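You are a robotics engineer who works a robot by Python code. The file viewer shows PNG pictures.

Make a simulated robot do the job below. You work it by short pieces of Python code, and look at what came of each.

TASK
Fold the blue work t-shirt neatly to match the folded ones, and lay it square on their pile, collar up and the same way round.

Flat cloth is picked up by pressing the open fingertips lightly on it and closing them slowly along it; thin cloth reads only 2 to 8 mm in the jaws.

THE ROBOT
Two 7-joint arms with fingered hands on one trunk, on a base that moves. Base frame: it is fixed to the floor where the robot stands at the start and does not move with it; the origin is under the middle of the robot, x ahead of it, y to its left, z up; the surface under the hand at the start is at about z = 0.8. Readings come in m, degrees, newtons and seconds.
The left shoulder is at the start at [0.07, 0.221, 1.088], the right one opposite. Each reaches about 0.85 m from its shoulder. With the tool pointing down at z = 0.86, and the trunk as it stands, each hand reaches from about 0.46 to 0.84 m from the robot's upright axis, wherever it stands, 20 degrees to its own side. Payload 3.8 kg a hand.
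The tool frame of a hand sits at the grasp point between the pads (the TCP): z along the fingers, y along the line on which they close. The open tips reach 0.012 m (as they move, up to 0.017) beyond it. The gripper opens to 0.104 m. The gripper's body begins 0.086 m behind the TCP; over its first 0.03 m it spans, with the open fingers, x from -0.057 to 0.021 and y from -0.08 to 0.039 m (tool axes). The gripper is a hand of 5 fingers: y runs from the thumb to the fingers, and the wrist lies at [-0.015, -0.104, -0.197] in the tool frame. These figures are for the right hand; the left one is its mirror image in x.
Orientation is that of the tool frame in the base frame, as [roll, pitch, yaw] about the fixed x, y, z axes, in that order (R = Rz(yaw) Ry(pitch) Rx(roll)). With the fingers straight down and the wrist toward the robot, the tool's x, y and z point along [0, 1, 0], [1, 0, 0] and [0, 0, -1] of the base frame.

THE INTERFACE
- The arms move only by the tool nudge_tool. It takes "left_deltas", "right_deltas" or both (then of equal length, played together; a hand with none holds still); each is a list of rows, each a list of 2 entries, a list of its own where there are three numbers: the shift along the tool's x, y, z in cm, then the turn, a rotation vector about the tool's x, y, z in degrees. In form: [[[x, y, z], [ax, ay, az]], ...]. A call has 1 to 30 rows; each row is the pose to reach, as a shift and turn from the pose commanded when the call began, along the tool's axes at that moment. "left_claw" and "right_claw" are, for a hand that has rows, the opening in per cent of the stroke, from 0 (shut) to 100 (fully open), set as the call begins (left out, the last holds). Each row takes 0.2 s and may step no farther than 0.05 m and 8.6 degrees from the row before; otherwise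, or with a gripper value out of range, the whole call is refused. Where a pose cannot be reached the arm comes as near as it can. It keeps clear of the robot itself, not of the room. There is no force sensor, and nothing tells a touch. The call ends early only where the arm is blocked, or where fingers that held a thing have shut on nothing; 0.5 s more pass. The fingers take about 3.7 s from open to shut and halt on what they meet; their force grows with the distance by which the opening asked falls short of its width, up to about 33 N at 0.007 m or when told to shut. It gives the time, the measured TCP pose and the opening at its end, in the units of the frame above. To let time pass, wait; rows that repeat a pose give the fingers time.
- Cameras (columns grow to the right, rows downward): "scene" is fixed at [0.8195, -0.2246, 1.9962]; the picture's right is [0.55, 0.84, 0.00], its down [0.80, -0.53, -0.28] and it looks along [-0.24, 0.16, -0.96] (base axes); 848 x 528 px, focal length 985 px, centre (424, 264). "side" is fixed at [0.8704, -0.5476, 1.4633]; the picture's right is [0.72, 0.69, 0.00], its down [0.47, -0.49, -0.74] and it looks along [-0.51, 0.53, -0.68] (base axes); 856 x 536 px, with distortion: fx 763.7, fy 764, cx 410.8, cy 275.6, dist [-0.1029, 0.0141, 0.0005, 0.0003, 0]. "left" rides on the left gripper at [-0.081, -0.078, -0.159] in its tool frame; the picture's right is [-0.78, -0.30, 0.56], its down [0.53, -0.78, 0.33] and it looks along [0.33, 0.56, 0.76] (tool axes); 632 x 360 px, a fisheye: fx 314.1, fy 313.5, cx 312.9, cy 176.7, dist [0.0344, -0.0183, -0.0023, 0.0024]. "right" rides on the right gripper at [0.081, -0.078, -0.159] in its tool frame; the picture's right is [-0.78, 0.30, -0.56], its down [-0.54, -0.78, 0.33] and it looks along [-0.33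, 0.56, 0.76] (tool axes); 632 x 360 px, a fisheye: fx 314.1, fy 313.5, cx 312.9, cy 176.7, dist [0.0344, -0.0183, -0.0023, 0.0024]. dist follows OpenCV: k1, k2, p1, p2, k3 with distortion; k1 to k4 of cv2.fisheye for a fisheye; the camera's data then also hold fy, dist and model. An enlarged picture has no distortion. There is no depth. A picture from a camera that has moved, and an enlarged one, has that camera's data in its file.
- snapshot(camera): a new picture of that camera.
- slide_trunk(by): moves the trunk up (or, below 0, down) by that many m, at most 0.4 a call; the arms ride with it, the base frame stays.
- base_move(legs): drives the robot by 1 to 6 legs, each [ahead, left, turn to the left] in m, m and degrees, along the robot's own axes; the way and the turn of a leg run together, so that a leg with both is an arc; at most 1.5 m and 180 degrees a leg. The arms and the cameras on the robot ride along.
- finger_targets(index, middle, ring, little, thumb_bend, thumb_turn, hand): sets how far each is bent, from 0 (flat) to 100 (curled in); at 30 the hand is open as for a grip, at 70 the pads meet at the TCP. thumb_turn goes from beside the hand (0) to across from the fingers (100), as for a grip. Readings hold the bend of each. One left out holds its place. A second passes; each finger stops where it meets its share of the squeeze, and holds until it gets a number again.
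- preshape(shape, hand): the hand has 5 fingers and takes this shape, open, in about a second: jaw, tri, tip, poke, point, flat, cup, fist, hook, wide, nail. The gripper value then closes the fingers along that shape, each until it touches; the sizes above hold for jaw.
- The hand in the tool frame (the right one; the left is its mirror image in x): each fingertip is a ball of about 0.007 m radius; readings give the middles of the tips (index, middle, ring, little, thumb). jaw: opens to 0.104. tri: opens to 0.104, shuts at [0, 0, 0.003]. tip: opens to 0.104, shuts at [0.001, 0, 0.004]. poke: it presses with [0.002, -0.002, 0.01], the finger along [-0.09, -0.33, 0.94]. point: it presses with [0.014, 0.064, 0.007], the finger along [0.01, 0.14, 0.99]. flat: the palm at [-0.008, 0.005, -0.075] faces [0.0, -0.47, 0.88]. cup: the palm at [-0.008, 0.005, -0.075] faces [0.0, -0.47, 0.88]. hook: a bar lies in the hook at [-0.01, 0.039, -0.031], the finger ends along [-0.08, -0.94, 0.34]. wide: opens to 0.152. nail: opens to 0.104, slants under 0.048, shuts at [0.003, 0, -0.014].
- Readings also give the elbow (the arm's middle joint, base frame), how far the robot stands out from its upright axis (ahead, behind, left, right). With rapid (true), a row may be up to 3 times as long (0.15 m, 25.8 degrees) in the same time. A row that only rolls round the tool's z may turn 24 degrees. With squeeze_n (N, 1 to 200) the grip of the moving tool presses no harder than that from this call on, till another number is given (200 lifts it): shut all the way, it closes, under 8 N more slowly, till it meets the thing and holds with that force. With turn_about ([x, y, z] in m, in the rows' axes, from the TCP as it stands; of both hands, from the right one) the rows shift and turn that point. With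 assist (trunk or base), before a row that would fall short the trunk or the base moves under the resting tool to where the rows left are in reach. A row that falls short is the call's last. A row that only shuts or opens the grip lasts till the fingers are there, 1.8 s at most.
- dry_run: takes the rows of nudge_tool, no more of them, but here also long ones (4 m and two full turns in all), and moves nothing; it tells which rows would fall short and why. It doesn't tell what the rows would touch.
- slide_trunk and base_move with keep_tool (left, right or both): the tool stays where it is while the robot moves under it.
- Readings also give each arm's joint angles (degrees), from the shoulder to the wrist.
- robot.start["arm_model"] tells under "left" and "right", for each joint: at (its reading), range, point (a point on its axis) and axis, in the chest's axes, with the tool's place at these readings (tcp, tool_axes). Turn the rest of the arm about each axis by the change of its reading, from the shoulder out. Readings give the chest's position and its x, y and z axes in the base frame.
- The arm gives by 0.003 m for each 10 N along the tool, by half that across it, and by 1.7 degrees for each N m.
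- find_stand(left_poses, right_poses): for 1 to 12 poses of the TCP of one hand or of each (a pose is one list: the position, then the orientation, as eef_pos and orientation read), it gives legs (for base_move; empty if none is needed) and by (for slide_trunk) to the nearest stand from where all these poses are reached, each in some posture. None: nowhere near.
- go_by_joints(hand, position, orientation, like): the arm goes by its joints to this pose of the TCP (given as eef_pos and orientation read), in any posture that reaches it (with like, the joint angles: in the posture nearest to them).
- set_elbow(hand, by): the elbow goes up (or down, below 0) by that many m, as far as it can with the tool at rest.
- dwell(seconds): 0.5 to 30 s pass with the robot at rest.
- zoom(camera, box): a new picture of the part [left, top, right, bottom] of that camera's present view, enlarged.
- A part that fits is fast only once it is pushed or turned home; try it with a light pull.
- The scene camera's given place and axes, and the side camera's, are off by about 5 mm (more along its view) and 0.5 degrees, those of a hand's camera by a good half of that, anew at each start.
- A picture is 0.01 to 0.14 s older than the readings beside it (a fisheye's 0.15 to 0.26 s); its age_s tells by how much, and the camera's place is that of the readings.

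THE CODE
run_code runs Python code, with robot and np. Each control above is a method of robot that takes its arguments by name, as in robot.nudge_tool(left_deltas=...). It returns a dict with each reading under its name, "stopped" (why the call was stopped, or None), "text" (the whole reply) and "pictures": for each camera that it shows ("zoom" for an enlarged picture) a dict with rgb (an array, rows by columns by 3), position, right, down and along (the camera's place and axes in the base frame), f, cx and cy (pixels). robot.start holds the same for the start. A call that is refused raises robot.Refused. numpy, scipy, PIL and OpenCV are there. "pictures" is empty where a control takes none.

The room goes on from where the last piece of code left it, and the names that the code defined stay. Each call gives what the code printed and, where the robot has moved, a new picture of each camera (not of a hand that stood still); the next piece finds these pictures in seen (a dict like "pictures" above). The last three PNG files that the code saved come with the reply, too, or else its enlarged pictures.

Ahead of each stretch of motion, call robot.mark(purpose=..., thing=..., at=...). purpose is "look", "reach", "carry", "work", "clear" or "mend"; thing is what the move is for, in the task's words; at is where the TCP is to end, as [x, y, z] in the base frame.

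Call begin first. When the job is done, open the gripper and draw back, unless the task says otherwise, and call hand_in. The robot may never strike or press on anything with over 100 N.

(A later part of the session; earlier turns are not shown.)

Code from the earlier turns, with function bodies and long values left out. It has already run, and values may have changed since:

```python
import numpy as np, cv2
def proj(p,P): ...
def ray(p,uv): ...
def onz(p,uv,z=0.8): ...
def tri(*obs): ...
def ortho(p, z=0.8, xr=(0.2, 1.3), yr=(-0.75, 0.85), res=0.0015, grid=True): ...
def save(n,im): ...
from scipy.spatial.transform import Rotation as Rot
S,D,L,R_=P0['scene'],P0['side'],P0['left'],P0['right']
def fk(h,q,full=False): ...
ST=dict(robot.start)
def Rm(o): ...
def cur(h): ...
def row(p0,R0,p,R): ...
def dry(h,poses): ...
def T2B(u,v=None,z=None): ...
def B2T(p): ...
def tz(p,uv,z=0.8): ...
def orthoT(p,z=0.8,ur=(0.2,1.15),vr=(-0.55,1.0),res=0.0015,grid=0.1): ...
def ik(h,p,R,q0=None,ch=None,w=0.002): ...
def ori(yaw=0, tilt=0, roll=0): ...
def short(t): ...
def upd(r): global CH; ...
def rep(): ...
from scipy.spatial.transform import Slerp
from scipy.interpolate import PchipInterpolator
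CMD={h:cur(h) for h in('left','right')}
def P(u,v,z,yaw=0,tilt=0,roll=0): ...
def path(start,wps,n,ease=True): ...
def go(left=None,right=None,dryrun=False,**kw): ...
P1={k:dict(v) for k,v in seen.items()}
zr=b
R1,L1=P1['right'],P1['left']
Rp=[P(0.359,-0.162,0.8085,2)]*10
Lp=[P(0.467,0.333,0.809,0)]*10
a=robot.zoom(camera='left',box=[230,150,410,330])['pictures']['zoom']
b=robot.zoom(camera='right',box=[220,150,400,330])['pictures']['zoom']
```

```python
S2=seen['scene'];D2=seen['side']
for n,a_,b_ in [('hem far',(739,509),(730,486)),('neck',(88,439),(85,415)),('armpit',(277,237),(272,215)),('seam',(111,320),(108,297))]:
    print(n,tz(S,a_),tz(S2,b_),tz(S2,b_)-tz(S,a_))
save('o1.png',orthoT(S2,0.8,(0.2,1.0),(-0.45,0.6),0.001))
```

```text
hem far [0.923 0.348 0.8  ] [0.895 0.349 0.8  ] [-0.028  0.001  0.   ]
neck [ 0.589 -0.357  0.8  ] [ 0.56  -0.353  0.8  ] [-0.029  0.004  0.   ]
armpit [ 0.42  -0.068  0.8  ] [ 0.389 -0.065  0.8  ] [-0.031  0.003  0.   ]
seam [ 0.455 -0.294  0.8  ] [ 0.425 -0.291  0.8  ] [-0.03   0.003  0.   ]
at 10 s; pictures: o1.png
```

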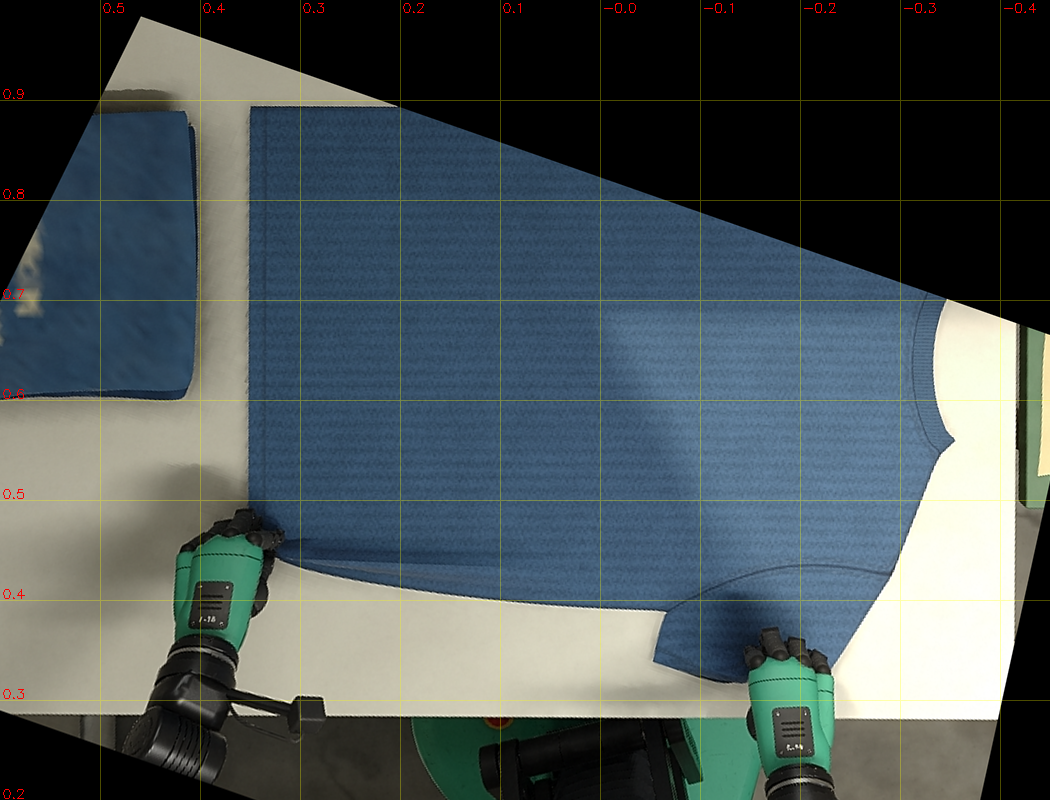

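```python
def sync(start,wps,per):
    # equal time between waypoints, smooth
    ps=[start]+list(wps);X=np.array([p for p,R in ps]);Rs=Rot.from_matrix([R for p,R in ps])
    s=np.r_[0,np.cumsum(per if np.ndim(per) else [per]*len(wps))].astype(float);t=np.arange(1,int(s[-1])+1)
    return list(zip(PchipInterpolator(s,X)(t),Slerp(s,Rs)(t).as_matrix()))
Rw=[P(0.368,-0.161,0.835,2,-3),P(0.405,-0.160,0.895,1,-8),P(0.46,-0.160,0.935,0,-12),P(0.515,-0.160,0.946,0,-15)]
Lw=[P(0.473,0.332,0.824,0,-2),P(0.485,0.332,0.842,0,-7),P(0.502,0.332,0.858,0,-12),P(0.518,0.332,0.866,0,-15)]
Rp=sync(CMD['right'],Rw,[2,3,3,3]);Lp=sync(CMD['left'],Lw,[2,3,3,3])
R2=[P(0.58,-0.160,0.925,0,-15),P(0.63,-0.160,0.88,0,-15),P(0.652,-0.160,0.835,0,-15)]
L2=[P(0.532,0.332,0.86,0,-15),P(0.542,0.332,0.846,0,-15),P(0.546,0.332,0.832,0,-15)]
t=go(left=Lp+L2,right=Rp+R2,dryrun=True);print(t)
if 'every row' in t:
    robot.mark(purpose='work',thing='blue work t-shirt, fold the near side in',at=list(T2B(0.652,-0.16,0.835)))
    r=go(left=Lp,right=Rp);rep();print(ST['left_fingertips'],ST['right_fingertips'])
```

```text
every row is in reach
left meas-cmd uvz mm [ 0.6 -1.1  1. ]
right meas-cmd uvz mm [-0.2  0.9  1.4]
left uvz [0.5186 0.3309 0.867 ] z-axis [-0.26 -0.   -0.97] y-axis [ 0.97 -0.   -0.26] w 0.0 q [75.9, 39.0, -89.3, 73.0, 70.9, -55.8, 24.6] elbow [0.16 0.43 1.17]
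right uvz [ 0.5148 -0.1591  0.9474] z-axis [-0.26 -0.   -0.97] y-axis [ 0.97 -0.   -0.26] w 0.0 q [26.6, 47.6, -20.7, 112.8, 40.1, -95.4, 43.0] elbow [ 0.23 -0.39  1.06]
t 13.5 base uv [ 0.    -0.001] psi 14.1 chest [-0.0128, -0.0001, 1.2414] pitch 3.2 [-0.313, 0.144] [0.65, 0.32, 0.45, 0.51]
[[-0.0074, 0.0071, 0.0061], [0.0135, 0.0043, 0.0039], [0.0266, -0.0003, 0.0021], [0.0435, 0.002, -0.0119], [0.0006, -0.0033, 0.0044]] [[0.0068, 0.003, 0.0047], [-0.0067, 0.0052, 0.0037], [-0.027, -0.0006, 0.0002], [-0.043, 0.002, -0.0122], [-0.0009, -0.0071, 0.0026]]
at 14 s; pictures: scene, right, left, side
```

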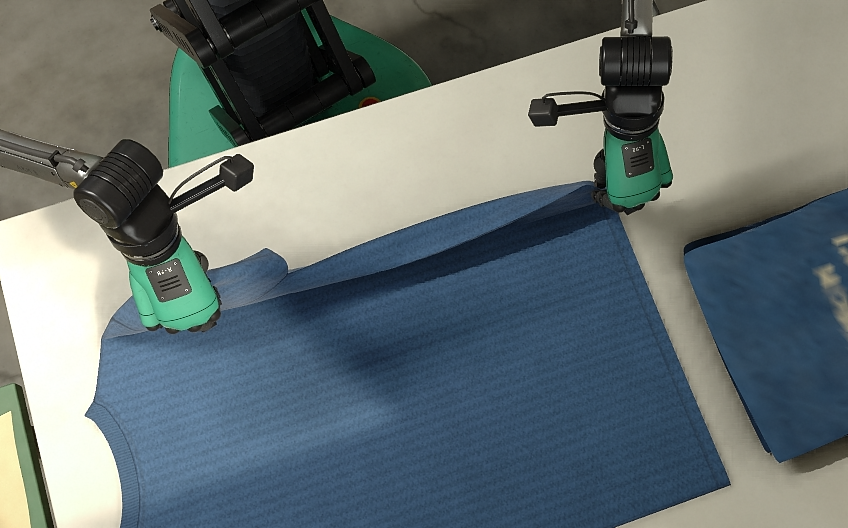

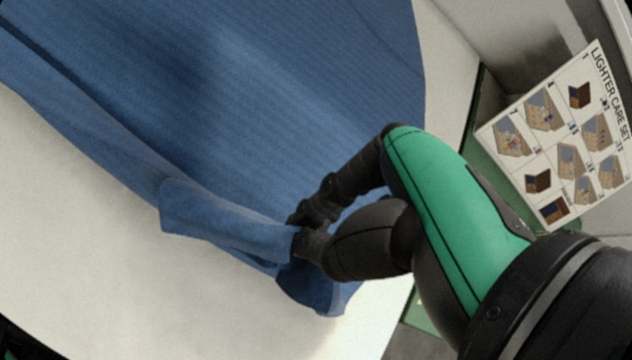

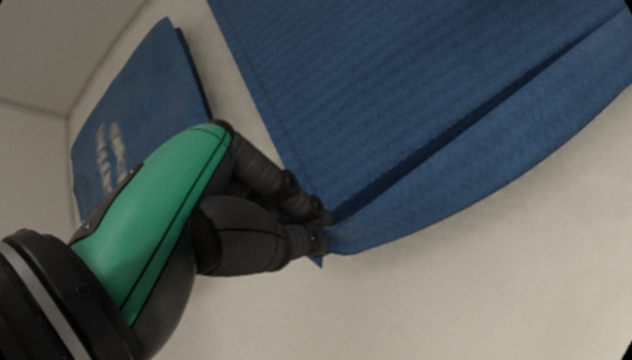

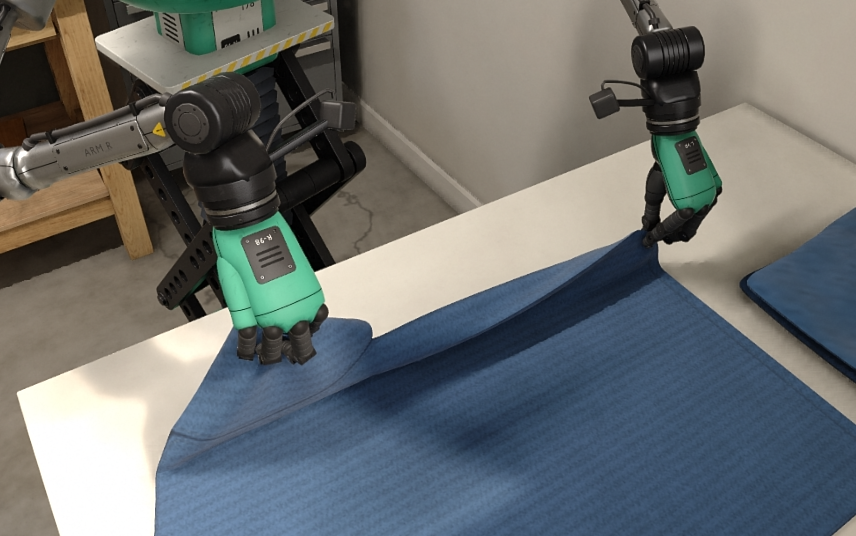

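```python
robot.mark(purpose='work',thing='blue work t-shirt, fold the near side in',at=list(T2B(0.652,-0.16,0.835)))
r=go(left=sync(CMD['left'],L2,[3,3,3]),right=sync(CMD['right'],R2,[3,3,3]));rep()
sc=robot.snapshot(camera='scene')['pictures']['scene']
save('o1.png',orthoT(sc,0.805,(0.3,1.0),(-0.45,0.6),0.001))
```

```text
left meas-cmd uvz mm [ 0.6 -0.5  1.2]
right meas-cmd uvz mm [-0.6  0.9  1.7]
left uvz [0.5466 0.3315 0.8332] z-axis [-0.26 -0.   -0.97] y-axis [ 0.97 -0.   -0.26] w 0.0 q [72.9, 30.4, -88.1, 58.0, 72.7, -52.2, 17.8] elbow [0.19 0.4  1.15]
right uvz [ 0.6514 -0.1591  0.8367] z-axis [-0.26 -0.   -0.97] y-axis [ 0.97  0.   -0.26] w 0.0 q [43.8, 30.4, -30.7, 65.0, 32.0, -72.9, 25.8] elbow [ 0.29 -0.29  1.06]
t 15.9 base uv [ 0.    -0.001] psi 14.1 chest [-0.0136, -0.0, 1.2416] pitch 3.2 [-0.313, 0.144] [0.68, 0.32, 0.41, 0.43]
at 16 s; pictures: scene, right, left, side, o1.png
```

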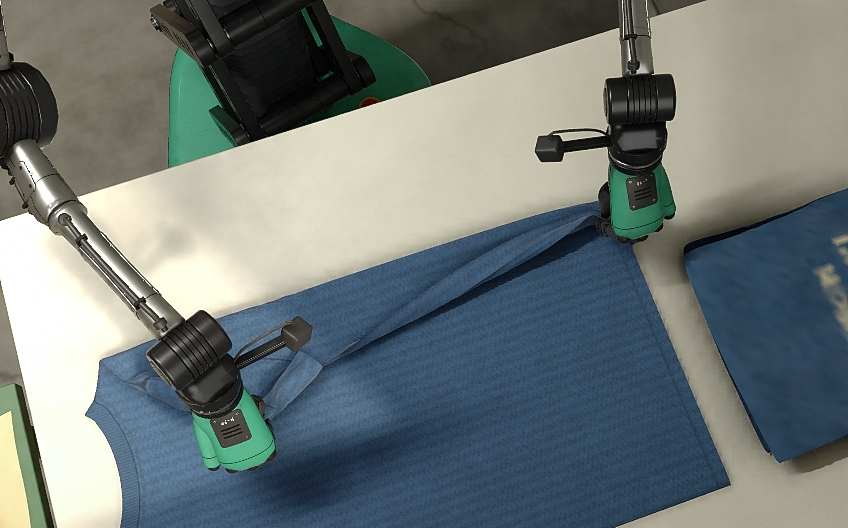

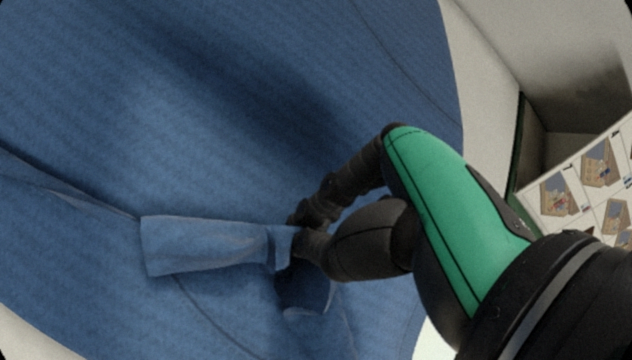

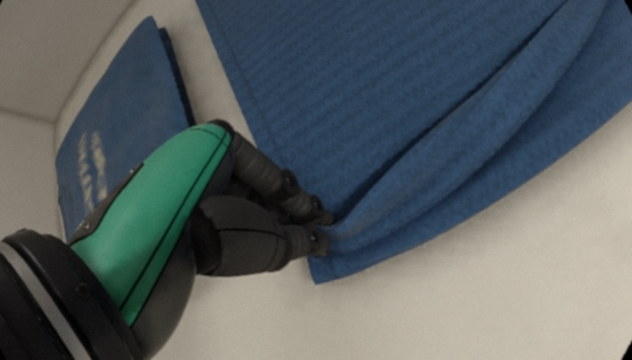

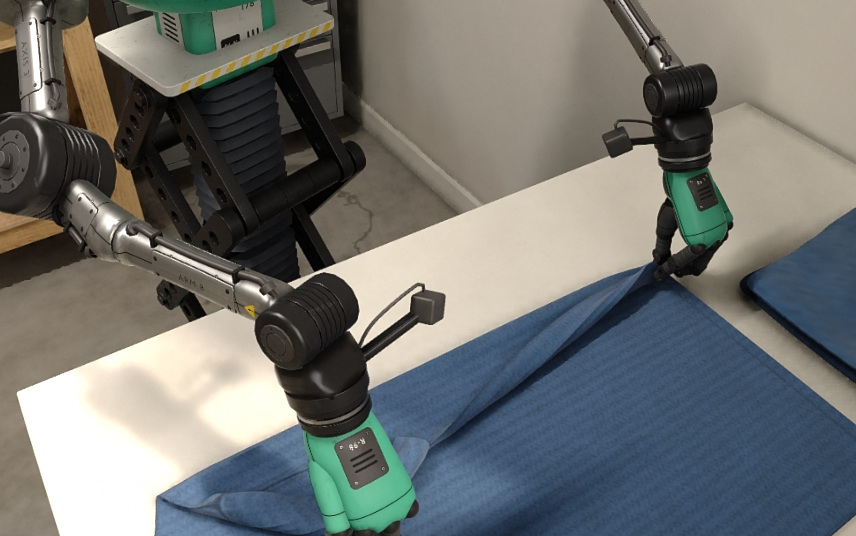

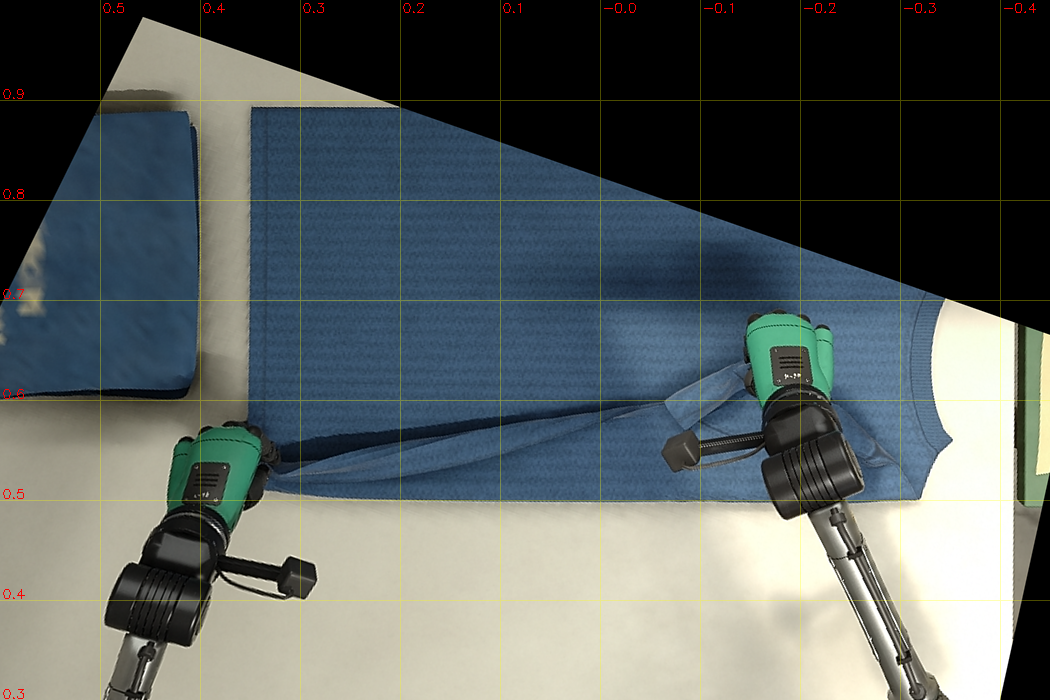

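```python
robot.mark(purpose='clear',thing='blue work t-shirt, near side',at=list(T2B(0.668,-0.16,0.827)))
r=go(left=sync(CMD['left'],[P(0.550,0.332,0.829,0,-10),P(0.560,0.332,0.826,0,0)],[3,4]),right=sync(CMD['right'],[P(0.657,-0.160,0.831,0,-10),P(0.668,-0.160,0.827,0,0)],[3,4]),left_claw=40,right_claw=40);rep()
a=robot.zoom(camera='left',box=[230,130,450,330])['pictures']['zoom']
b=robot.zoom(camera='right',box=[130,130,400,340])['pictures']['zoom']
c=robot.zoom(camera='side',box=[500,220,740,370])['pictures']['zoom']
```

```text
left meas-cmd uvz mm [ 0.6 -1.   0.9]
right meas-cmd uvz mm [-0.6  1.4  1.8]
left uvz [0.5606 0.331  0.8269] z-axis [-0. -0. -1.] y-axis [ 1.   -0.01  0.  ] w 0.0425 q [69.9, 37.2, -90.1, 69.0, 57.5, -36.6, 32.1] elbow [0.16 0.42 1.14]
right uvz [ 0.6674 -0.1586  0.8288] z-axis [-0.  0. -1.] y-axis [ 1.  0. -0.] w 0.0425 q [35.2, 33.4, -30.0, 74.3, 22.7, -59.5, 33.6] elbow [ 0.26 -0.31  1.04]
t 17.8 base uv [ 0.    -0.001] psi 14.1 chest [-0.0137, 0.0001, 1.242] pitch 3.2 [-0.313, 0.144] [0.69, 0.32, 0.44, 0.44]
at 18 s; pictures: scene, right, left, side, 071_zoom.png, 072_zoom.png, 073_zoom.png
```

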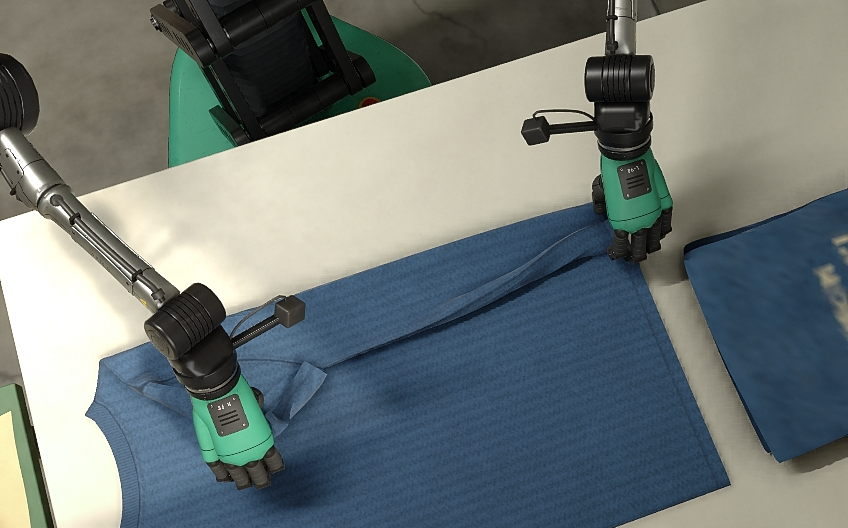

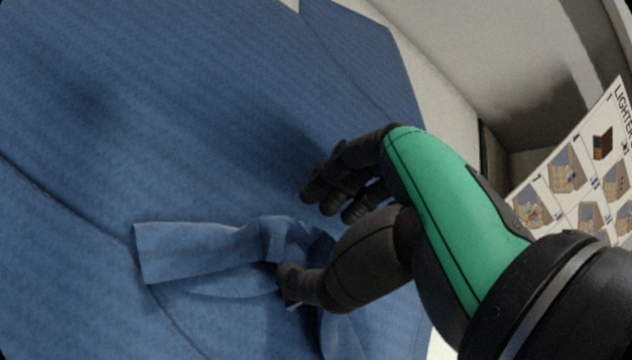

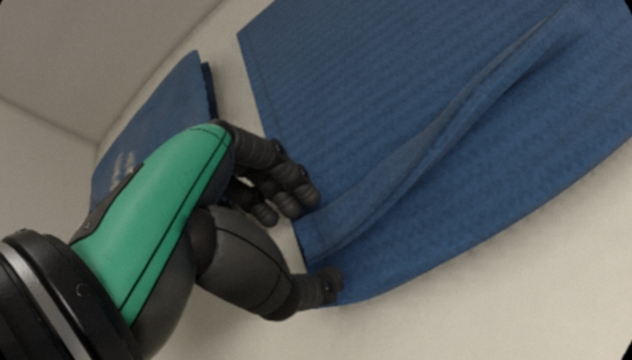

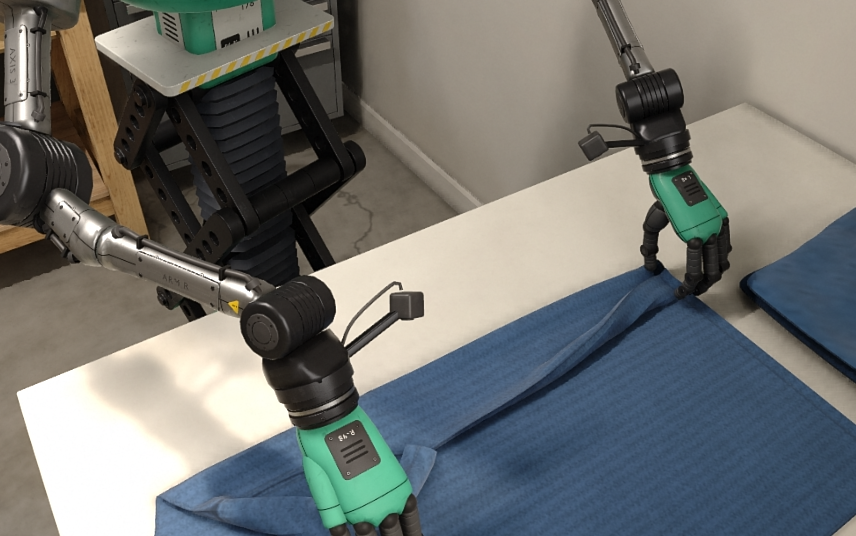

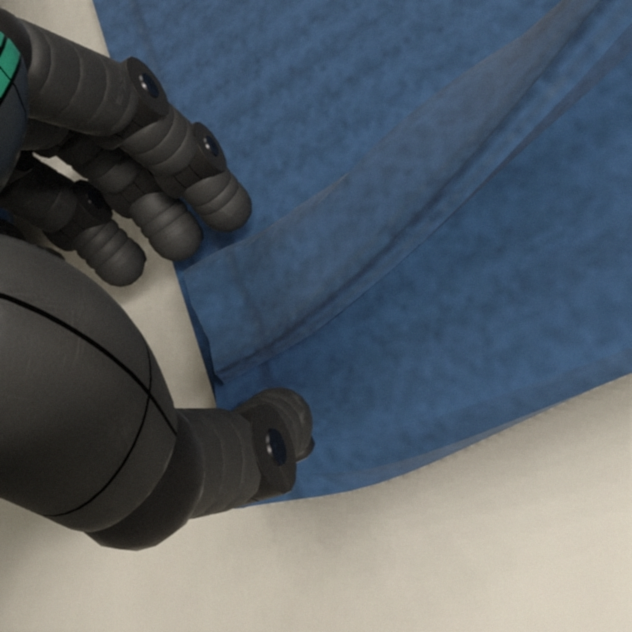

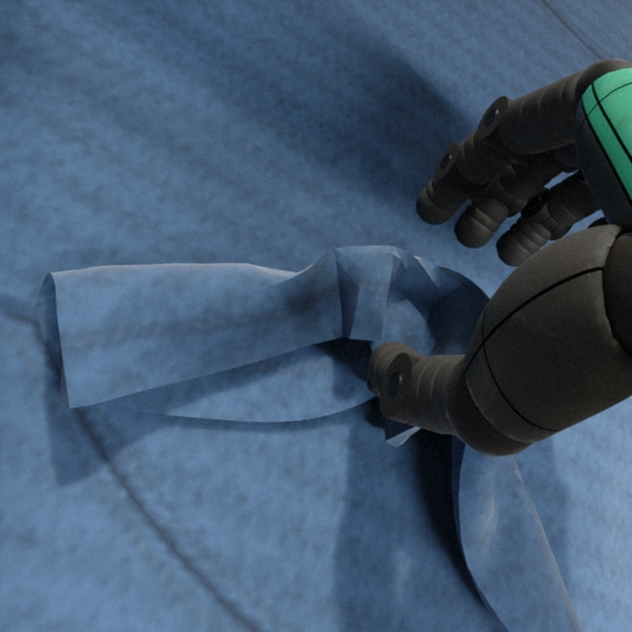

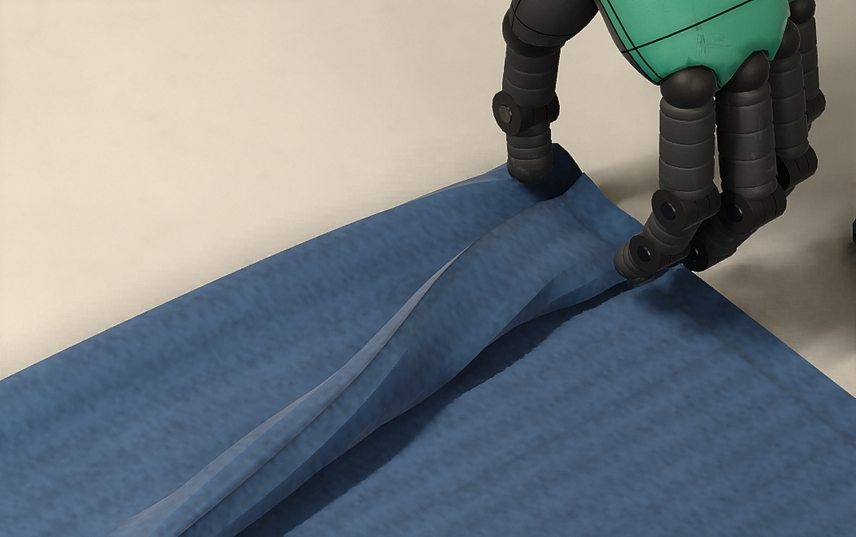

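```python
Lw=[P(0.600,0.331,0.829,0,10),P(0.655,0.326,0.834,0,20),P(0.675,0.322,0.875,0,20)]
Rw=[P(0.718,-0.160,0.829,0,10),P(0.775,-0.160,0.833,0,20),P(0.790,-0.160,0.875,0,20)]
Lp=sync(CMD['left'],Lw,[4,4,3]);Rp=sync(CMD['right'],Rw,[4,4,3])
t=go(left=Lp,right=Rp,dryrun=True);print(t)
if 'every row' in t:
    robot.mark(purpose='work',thing='blue work t-shirt, smooth the near flap',at=list(T2B(0.79,-0.16,0.875)))
    r=go(left=Lp,right=Rp);rep()
    sc=robot.snapshot(camera='scene')['pictures']['scene']
    save('o1.png',orthoT(sc,0.805,(0.3,1.0),(-0.45,0.6),0.001))
```

```text
every row is in reach
left meas-cmd uvz mm [ 0.1 -0.6  1.1]
right meas-cmd uvz mm [-0.6  0.9  1.9]
left uvz [0.6751 0.3214 0.8761] z-axis [ 0.35 -0.   -0.94] y-axis [ 0.94 -0.    0.35] w 0.0425 q [70.9, 24.0, -87.9, 48.6, 44.7, -17.6, 39.8] elbow [0.2  0.37 1.14]
right uvz [ 0.7894 -0.1591  0.8769] z-axis [ 0.34  0.   -0.94] y-axis [ 0.94 -0.    0.34] w 0.0425 q [48.7, 25.4, -31.6, 50.6, 10.1, -35.1, 35.3] elbow [ 0.31 -0.26  1.07]
t 20.9 base uv [ 0.    -0.001] psi 14.1 chest [-0.0136, -0.0, 1.2418] pitch 3.2 [-0.313, 0.144] [0.78, 0.32, 0.38, 0.4]
at 21 s; pictures: scene, right, left, side, o1.png
```

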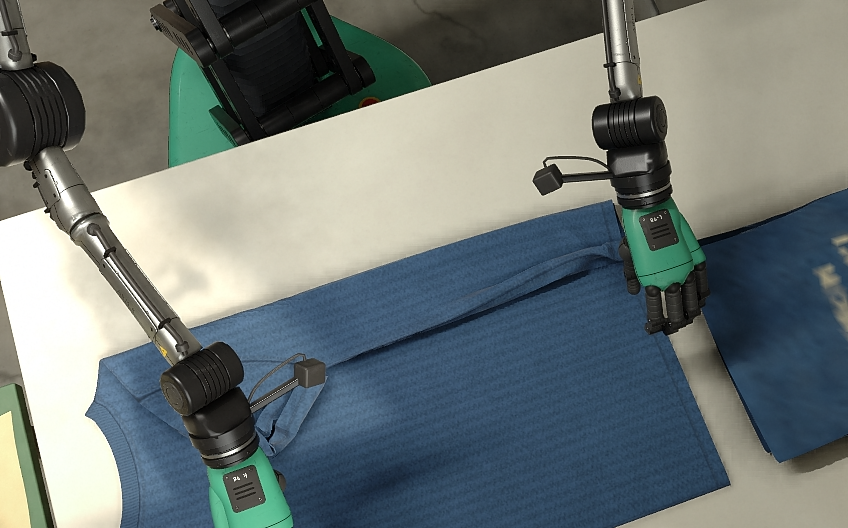

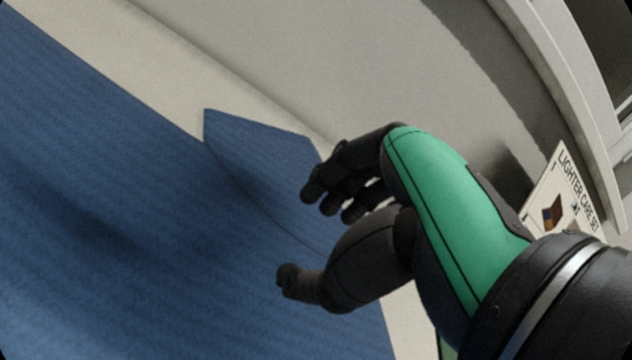

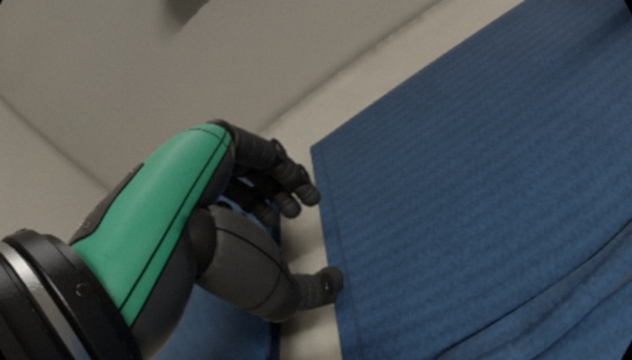

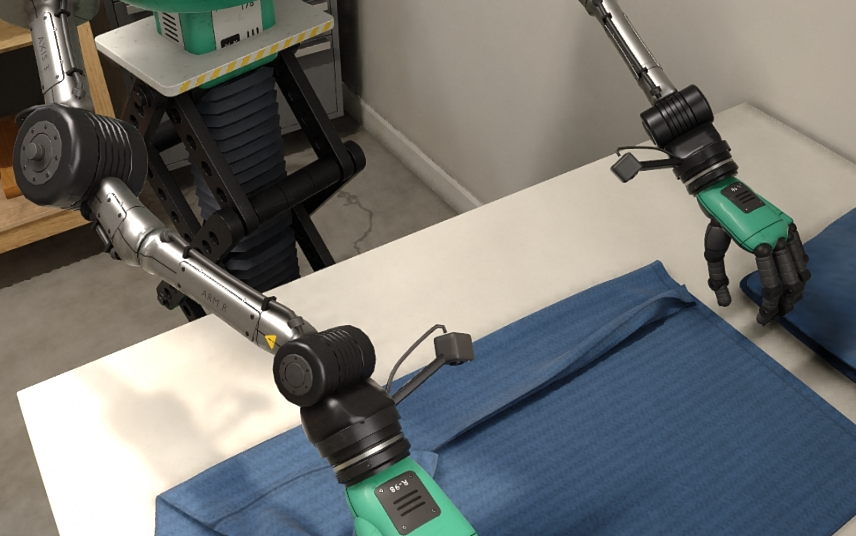

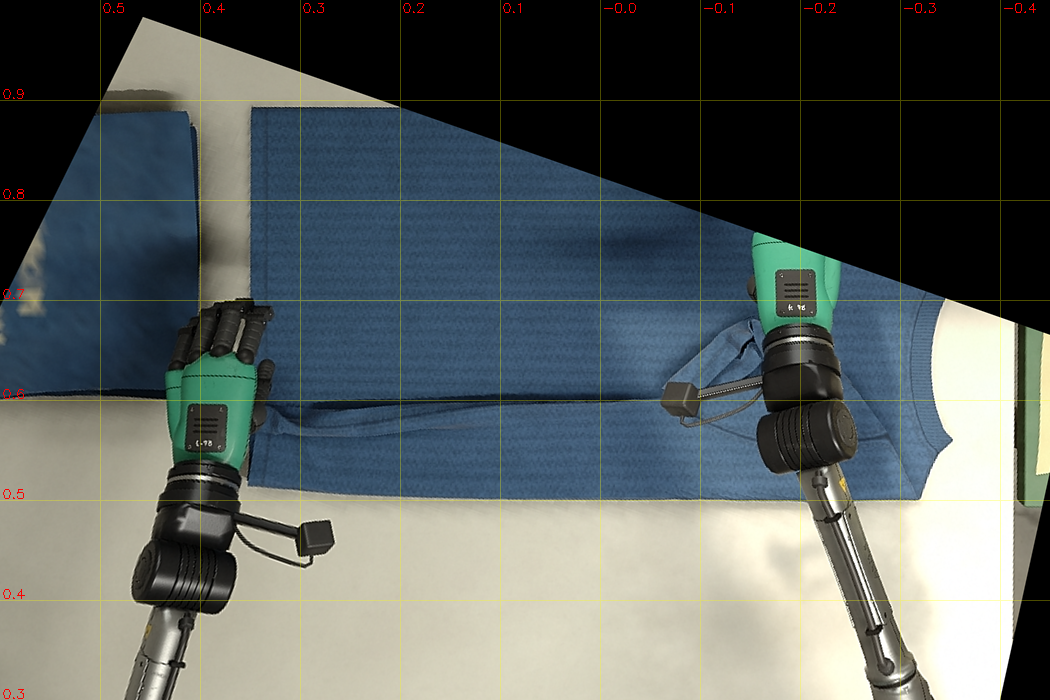

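```python
a=robot.zoom(camera='scene',box=[120,290,400,490])['pictures']['zoom']
b=robot.zoom(camera='scene',box=[420,180,680,340])['pictures']['zoom']
c=robot.zoom(camera='side',box=[480,240,740,420])['pictures']['zoom']
```

```text
at 21 s; pictures: 079_zoom.png, 080_zoom.png, 081_zoom.png
```

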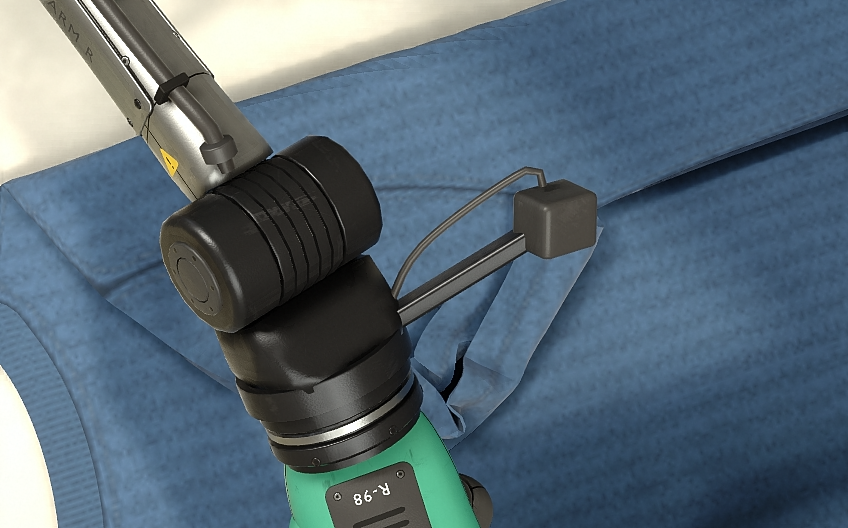

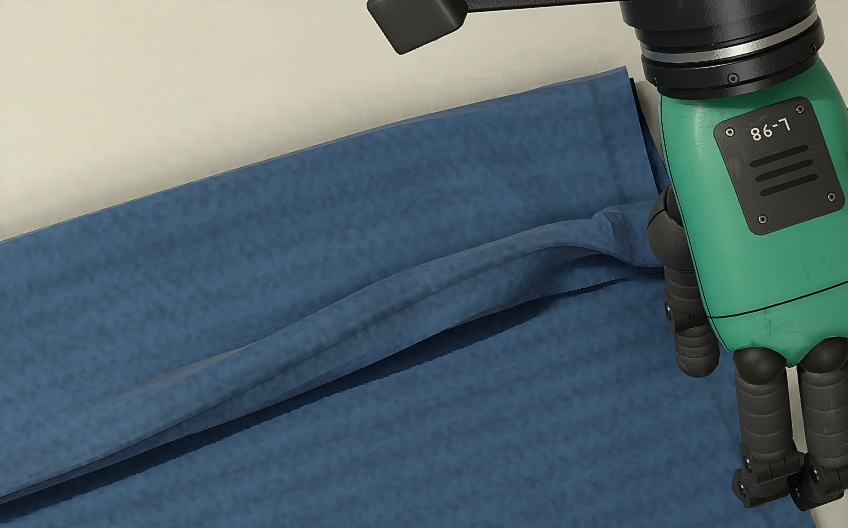

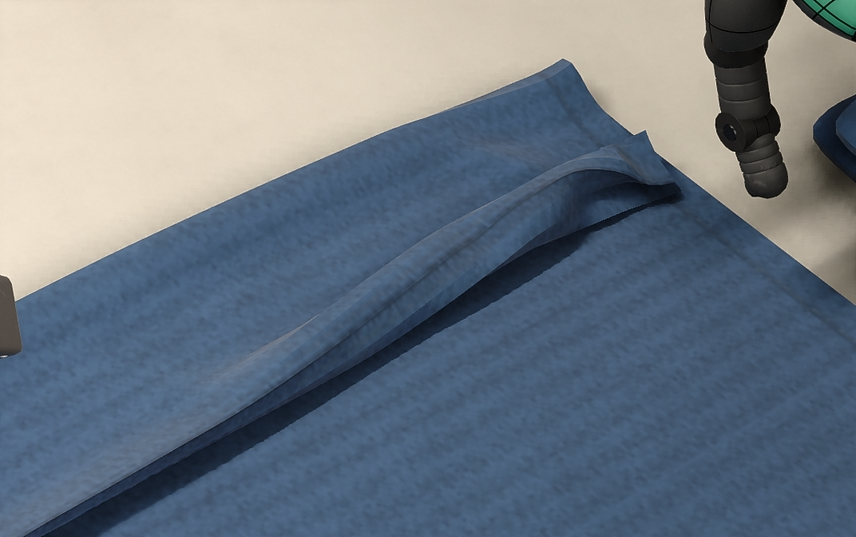

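```python
zs,zd=b,c
# offset between the two fixed cameras, from points known to be on the table
for n,o in [('hem corner0',((S,(283,197)),(D,(336,315)))),('armpit0',((S,(277,237)),(D,(340,347)))),('seam0',((S,(111,320)),(D,(164,456)))),
            ('fold corner',((zs,(626,68)),(zd,(568,60)))),('rim pt',((zs,(597,214)),(zd,(607,148)))),('thumb tip',((zs,(697,362)),(zd,(766,180))))]:
    x,e=tri(*o);print(n,B2T(x).round(4),np.round(e,4))
p,R=cur('left');print('thumb by arm',B2T(p+R@np.array(ST['left_fingertips'][4])).round(4))
lz=robot.zoom(camera='left',box=[400,190,632,360])['pictures']['zoom']
```

```text
hem corner0 [ 0.365  -0.0438  0.7842] [0.0016 0.0016]
armpit0 [ 0.4167 -0.0667  0.7873] [0.0022 0.0022]
seam0 [ 0.4499 -0.2978  0.7815] [0.0011 0.0011]
fold corner [0.5182 0.3562 0.8016] [0.0038 0.0038]
rim pt [0.5727 0.3202 0.8096] [0.004 0.004]
thumb tip [0.6455 0.3208 0.8495] [0.0018 0.0018]
thumb by arm [0.6491 0.3213 0.8625]
at 21 s; pictures: 082_zoom.png
```

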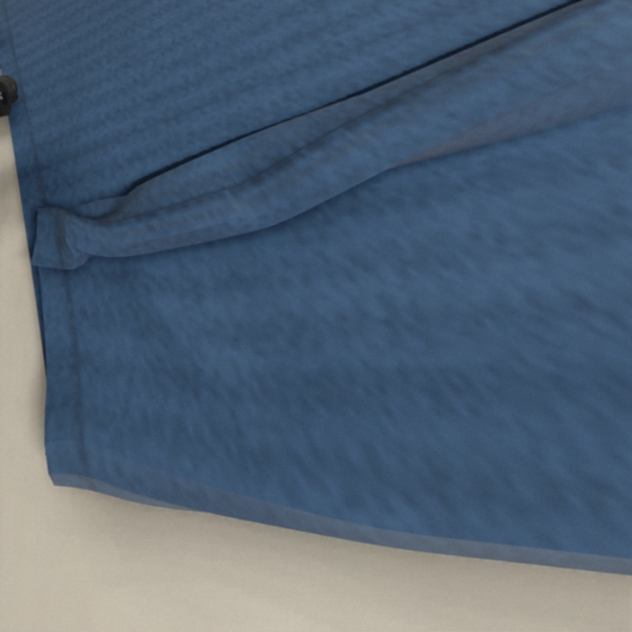

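```python
a=robot.zoom(camera='right',box=[100,230,400,360])['pictures']['zoom']
save('o1.png',a['rgb'])
save('o2.png',orthoT(a,0.812,(0.5,0.85),(-0.3,0.05),0.0005))
save('o3.png',orthoT(lz,0.812,(0.45,0.75),(0.0,0.4),0.0005))
```

```text
at 21 s; pictures: o1.png, o2.png, o3.png
```

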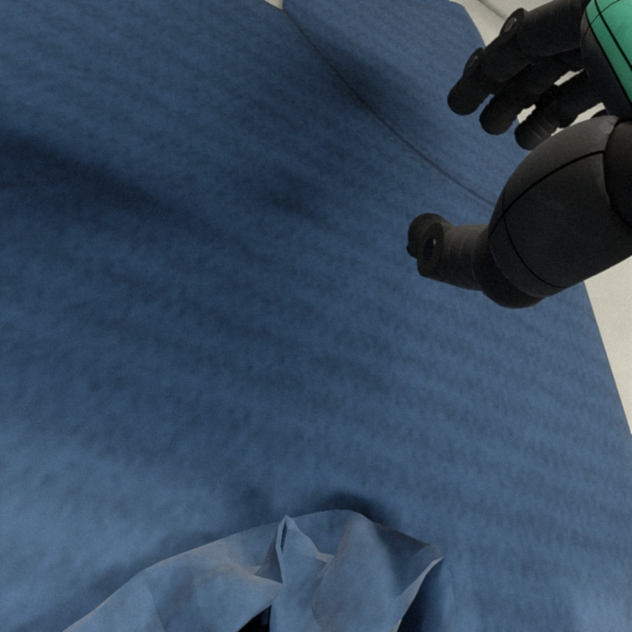

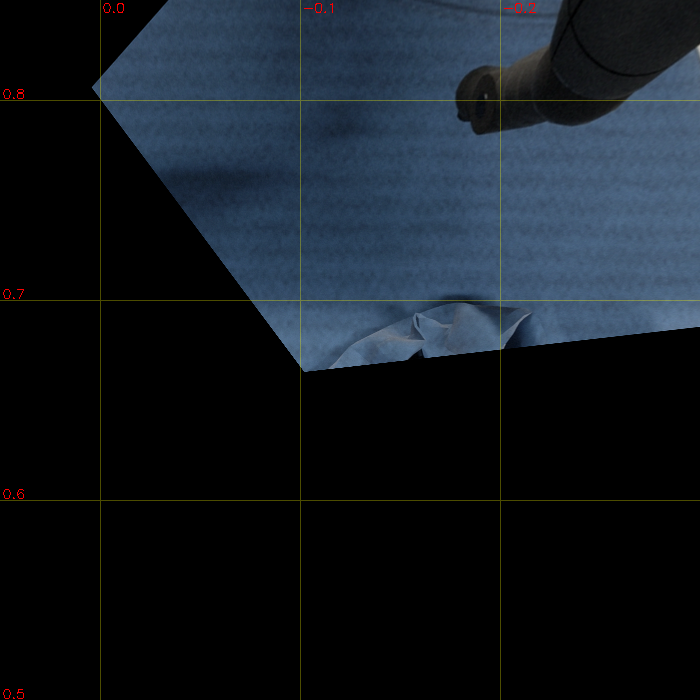

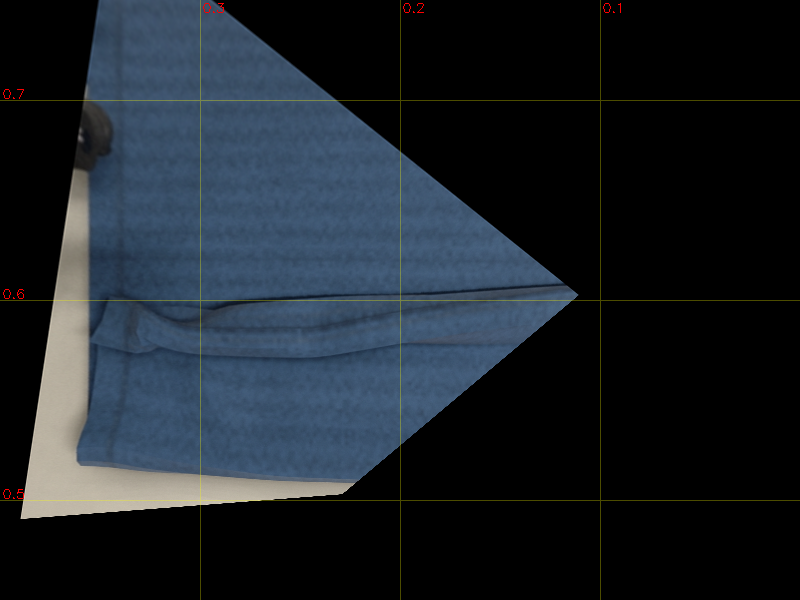

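```python
def PT(h,u,v,zb,yaw=0,tilt=0,roll=0,tip=4):
    # pose that puts the underside of a fingertip ball at (u,v,zb)
    R=ori(yaw,tilt,roll);t=np.array(ST[h+'_fingertips'][tip]);off={'left':0.001,'right':0.0018}[h]
    return (T2B(u,v,zb+0.007-off)-R@t,R)
Lw=[PT('left',0.600,0.14,0.845,0,20),PT('left',0.585,0.095,0.811,0,20),PT('left',0.598,0.17,0.8095,0,20),PT('left',0.608,0.26,0.8095,0,20),PT('left',0.622,0.335,0.8105,0,20),PT('left',0.645,0.335,0.86,0,20)]
Rw=[PT('right',0.650,-0.168,0.850,0,20),PT('right',0.628,-0.168,0.812,0,20),PT('right',0.670,-0.168,0.8105,0,20),PT('right',0.710,-0.170,0.8105,0,20),PT('right',0.745,-0.172,0.811,0,20),PT('right',0.762,-0.170,0.86,0,20)]
per=[5,3,4,4,4,3]
Lp=sync(CMD['left'],Lw,per);Rp=sync(CMD['right'],Rw,per)
print(max(np.linalg.norm(a[0]-b[0]) for a,b in zip(Lp,[CMD['left']]+Lp)))
t=go(left=Lp,right=Rp,dryrun=True);print(t)
if 'every row' in t:
    robot.mark(purpose='work',thing='blue work t-shirt, smooth the near flap',at=list(Rp[-1][0]))
    r=go(left=Lp,right=Rp);rep()
    a=robot.zoom(camera='scene',box=[120,290,400,490])['pictures']['zoom']
    c=robot.zoom(camera='side',box=[480,240,740,420])['pictures']['zoom']
```

```text
0.04902392372975404
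every row is in reach
left meas-cmd uvz mm [-0.4 -0.4  0.7]
right meas-cmd uvz mm [-0.4  0.9  1.6]
left uvz [0.6707 0.3347 0.8802] z-axis [ 0.34 -0.   -0.94] y-axis [ 0.94 -0.    0.34] w 0.0425 q [76.9, 25.8, -100.1, 50.0, 47.8, -14.6, 47.2] elbow [0.2  0.38 1.16]
right uvz [ 0.788  -0.1701  0.8789] z-axis [ 0.34  0.   -0.94] y-axis [0.94 0.   0.34] w 0.0423 q [48.1, 27.1, -31.7, 52.1, 11.9, -35.3, 34.5] elbow [ 0.31 -0.27  1.07]
t 25.9 base uv [ 0.    -0.001] psi 14.1 chest [-0.0137, -0.0003, 1.2409] pitch 3.2 [-0.313, 0.144] [0.78, 0.32, 0.39, 0.41]
at 26 s; pictures: scene, right, left, side, 086_zoom.png, 087_zoom.png
```

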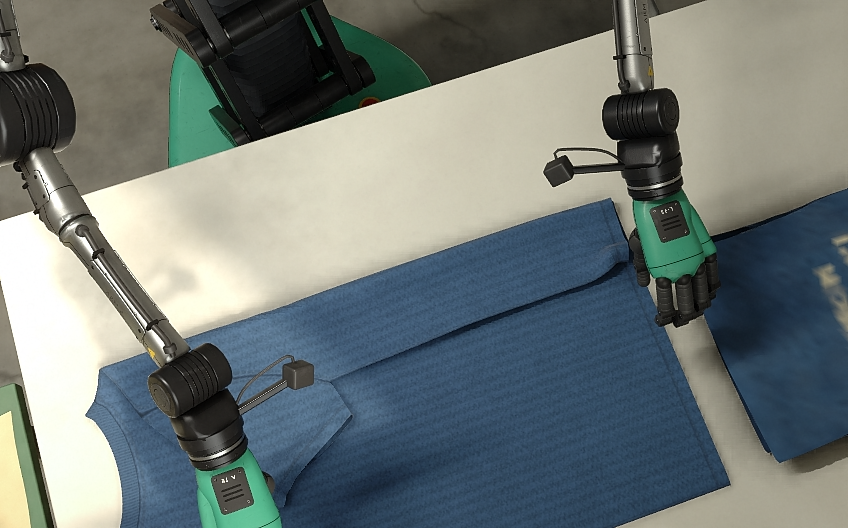

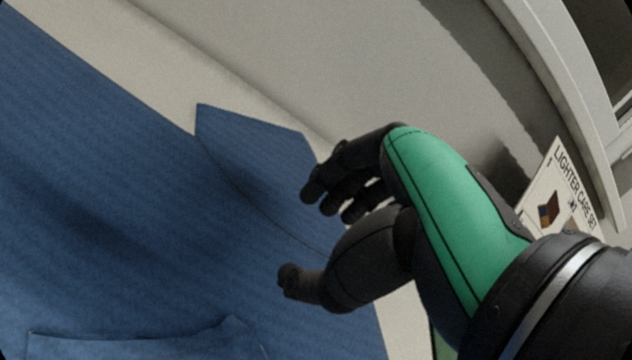

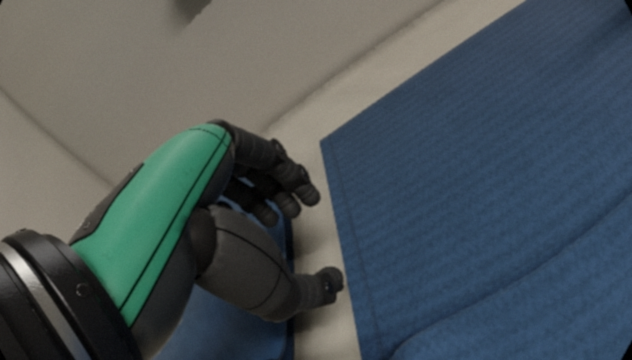

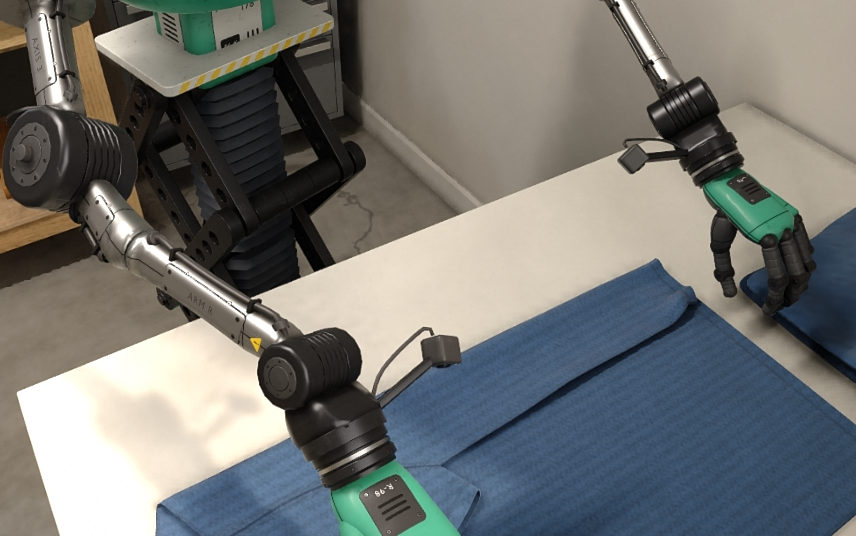

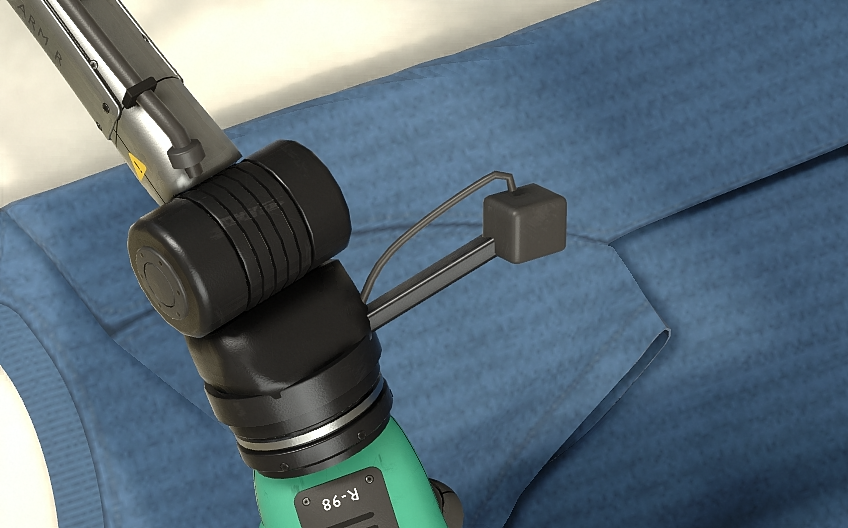

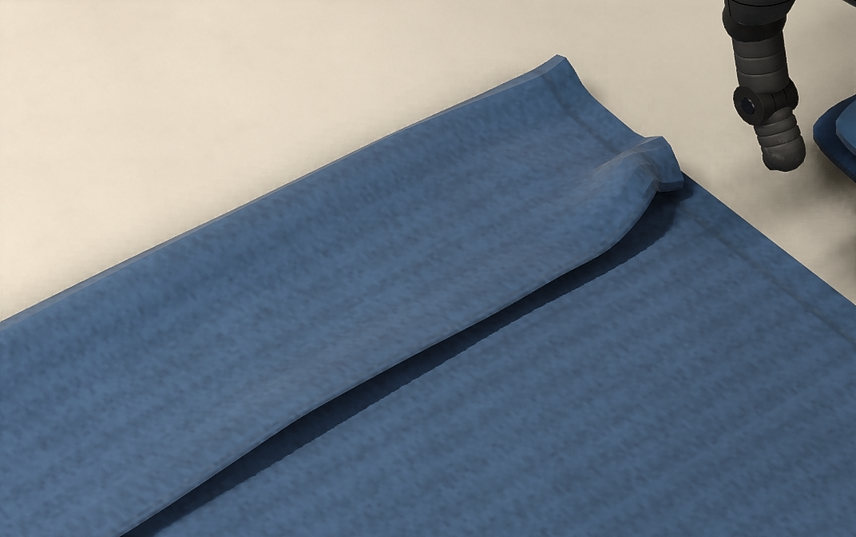

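```python
def ony(p,uv,y):
    o,d=ray(p,uv);return (o+d*(y-o[1])/d[1]).round(3)
print('start trunk: light',ony(D,(278,117),0),'ring front',ony(D,(305,100),0),ony(D,(310,85),0),'handle',ony(D,(290,42),0),'plate edge mid',ony(D,(288,146),0),'knee front',ony(D,(318,262),0))
S3,D3,L3,R3=[seen[k] for k in('scene','side','left','right')]
print('now: plate corner',ony(D3,(333,22),0.135),ony(D3,(168,96),-0.135),'knee',tri((S3,(363,72)),(D3,(354,157))))
for uv in [(612,199),(500,234),(400,267),(300,298),(200,330),(99,367)]: print('near fold',tz(S3,uv,0.808))
print('far hem',tz(S3,(730,486)),tz(L3,(321,141)),'far cuff lo',tz(R3,(198,103)),'hi',tz(R3,(302,132)),'armpit',tz(R3,(196,135)),'neck',tz(S3,(85,415)))
save('o1.png',orthoT(R3,0.802,(0.6,1.15),(-0.4,0.2),0.0008))
```

```text
start trunk: light [0.093 0.    0.906] ring front [0.158 0.    0.959] [0.172 0.    0.986] handle [0.139 0.    1.034] plate edge mid [0.108 0.    0.865] knee front [0.149 0.    0.668]
now: plate corner [0.066 0.135 0.995] [ 0.048 -0.135  0.979] knee (array([0.28555054, 0.00495557, 0.91813355]), [0.02892936753069169, 0.028929367530691762])
near fold [0.516 0.353 0.808]
near fold [0.512 0.201 0.808]
near fold [0.512 0.067 0.808]
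near fold [ 0.508 -0.064  0.808]
near fold [ 0.507 -0.192  0.808]
near fold [ 0.51  -0.321  0.808]
far hem [0.895 0.349 0.8  ] [0.904 0.361 0.8  ] far cuff lo [ 0.952 -0.057  0.8  ] hi [ 1.036 -0.19   0.8  ] armpit [ 0.905 -0.077  0.8  ] neck [ 0.56  -0.353  0.8  ]
at 26 s; pictures: o1.png
```

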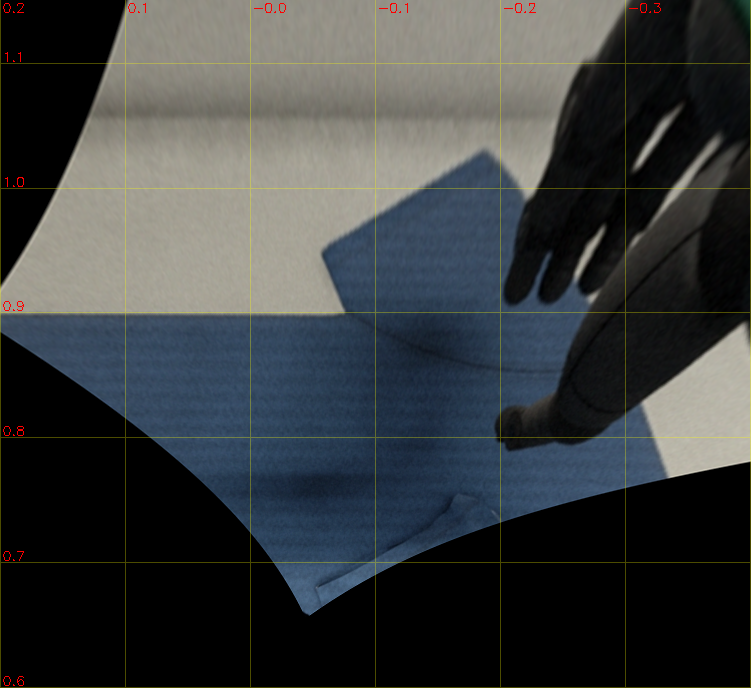

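```python
z1=robot.zoom(camera='side',box=[130,0,450,320])['pictures']['zoom'];save('o1.png',z1['rgb'])
z2=robot.zoom(camera='scene',box=[120,0,460,200])['pictures']['zoom'];save('o2.png',z2['rgb'])
print('knee left end now',ony(D3,(354,157),0.138),'start',ony(D,(370,218),0.138))
print('scene',ony(S3,(362,72),0.138),ony(S3,(362,72),0.12))
```

```text
knee left end now [0.092 0.138 0.771] start [0.124 0.138 0.663]
scene [0.066 0.138 0.404] [0.103 0.12  0.483]
at 26 s; pictures: o1.png, o2.png
```

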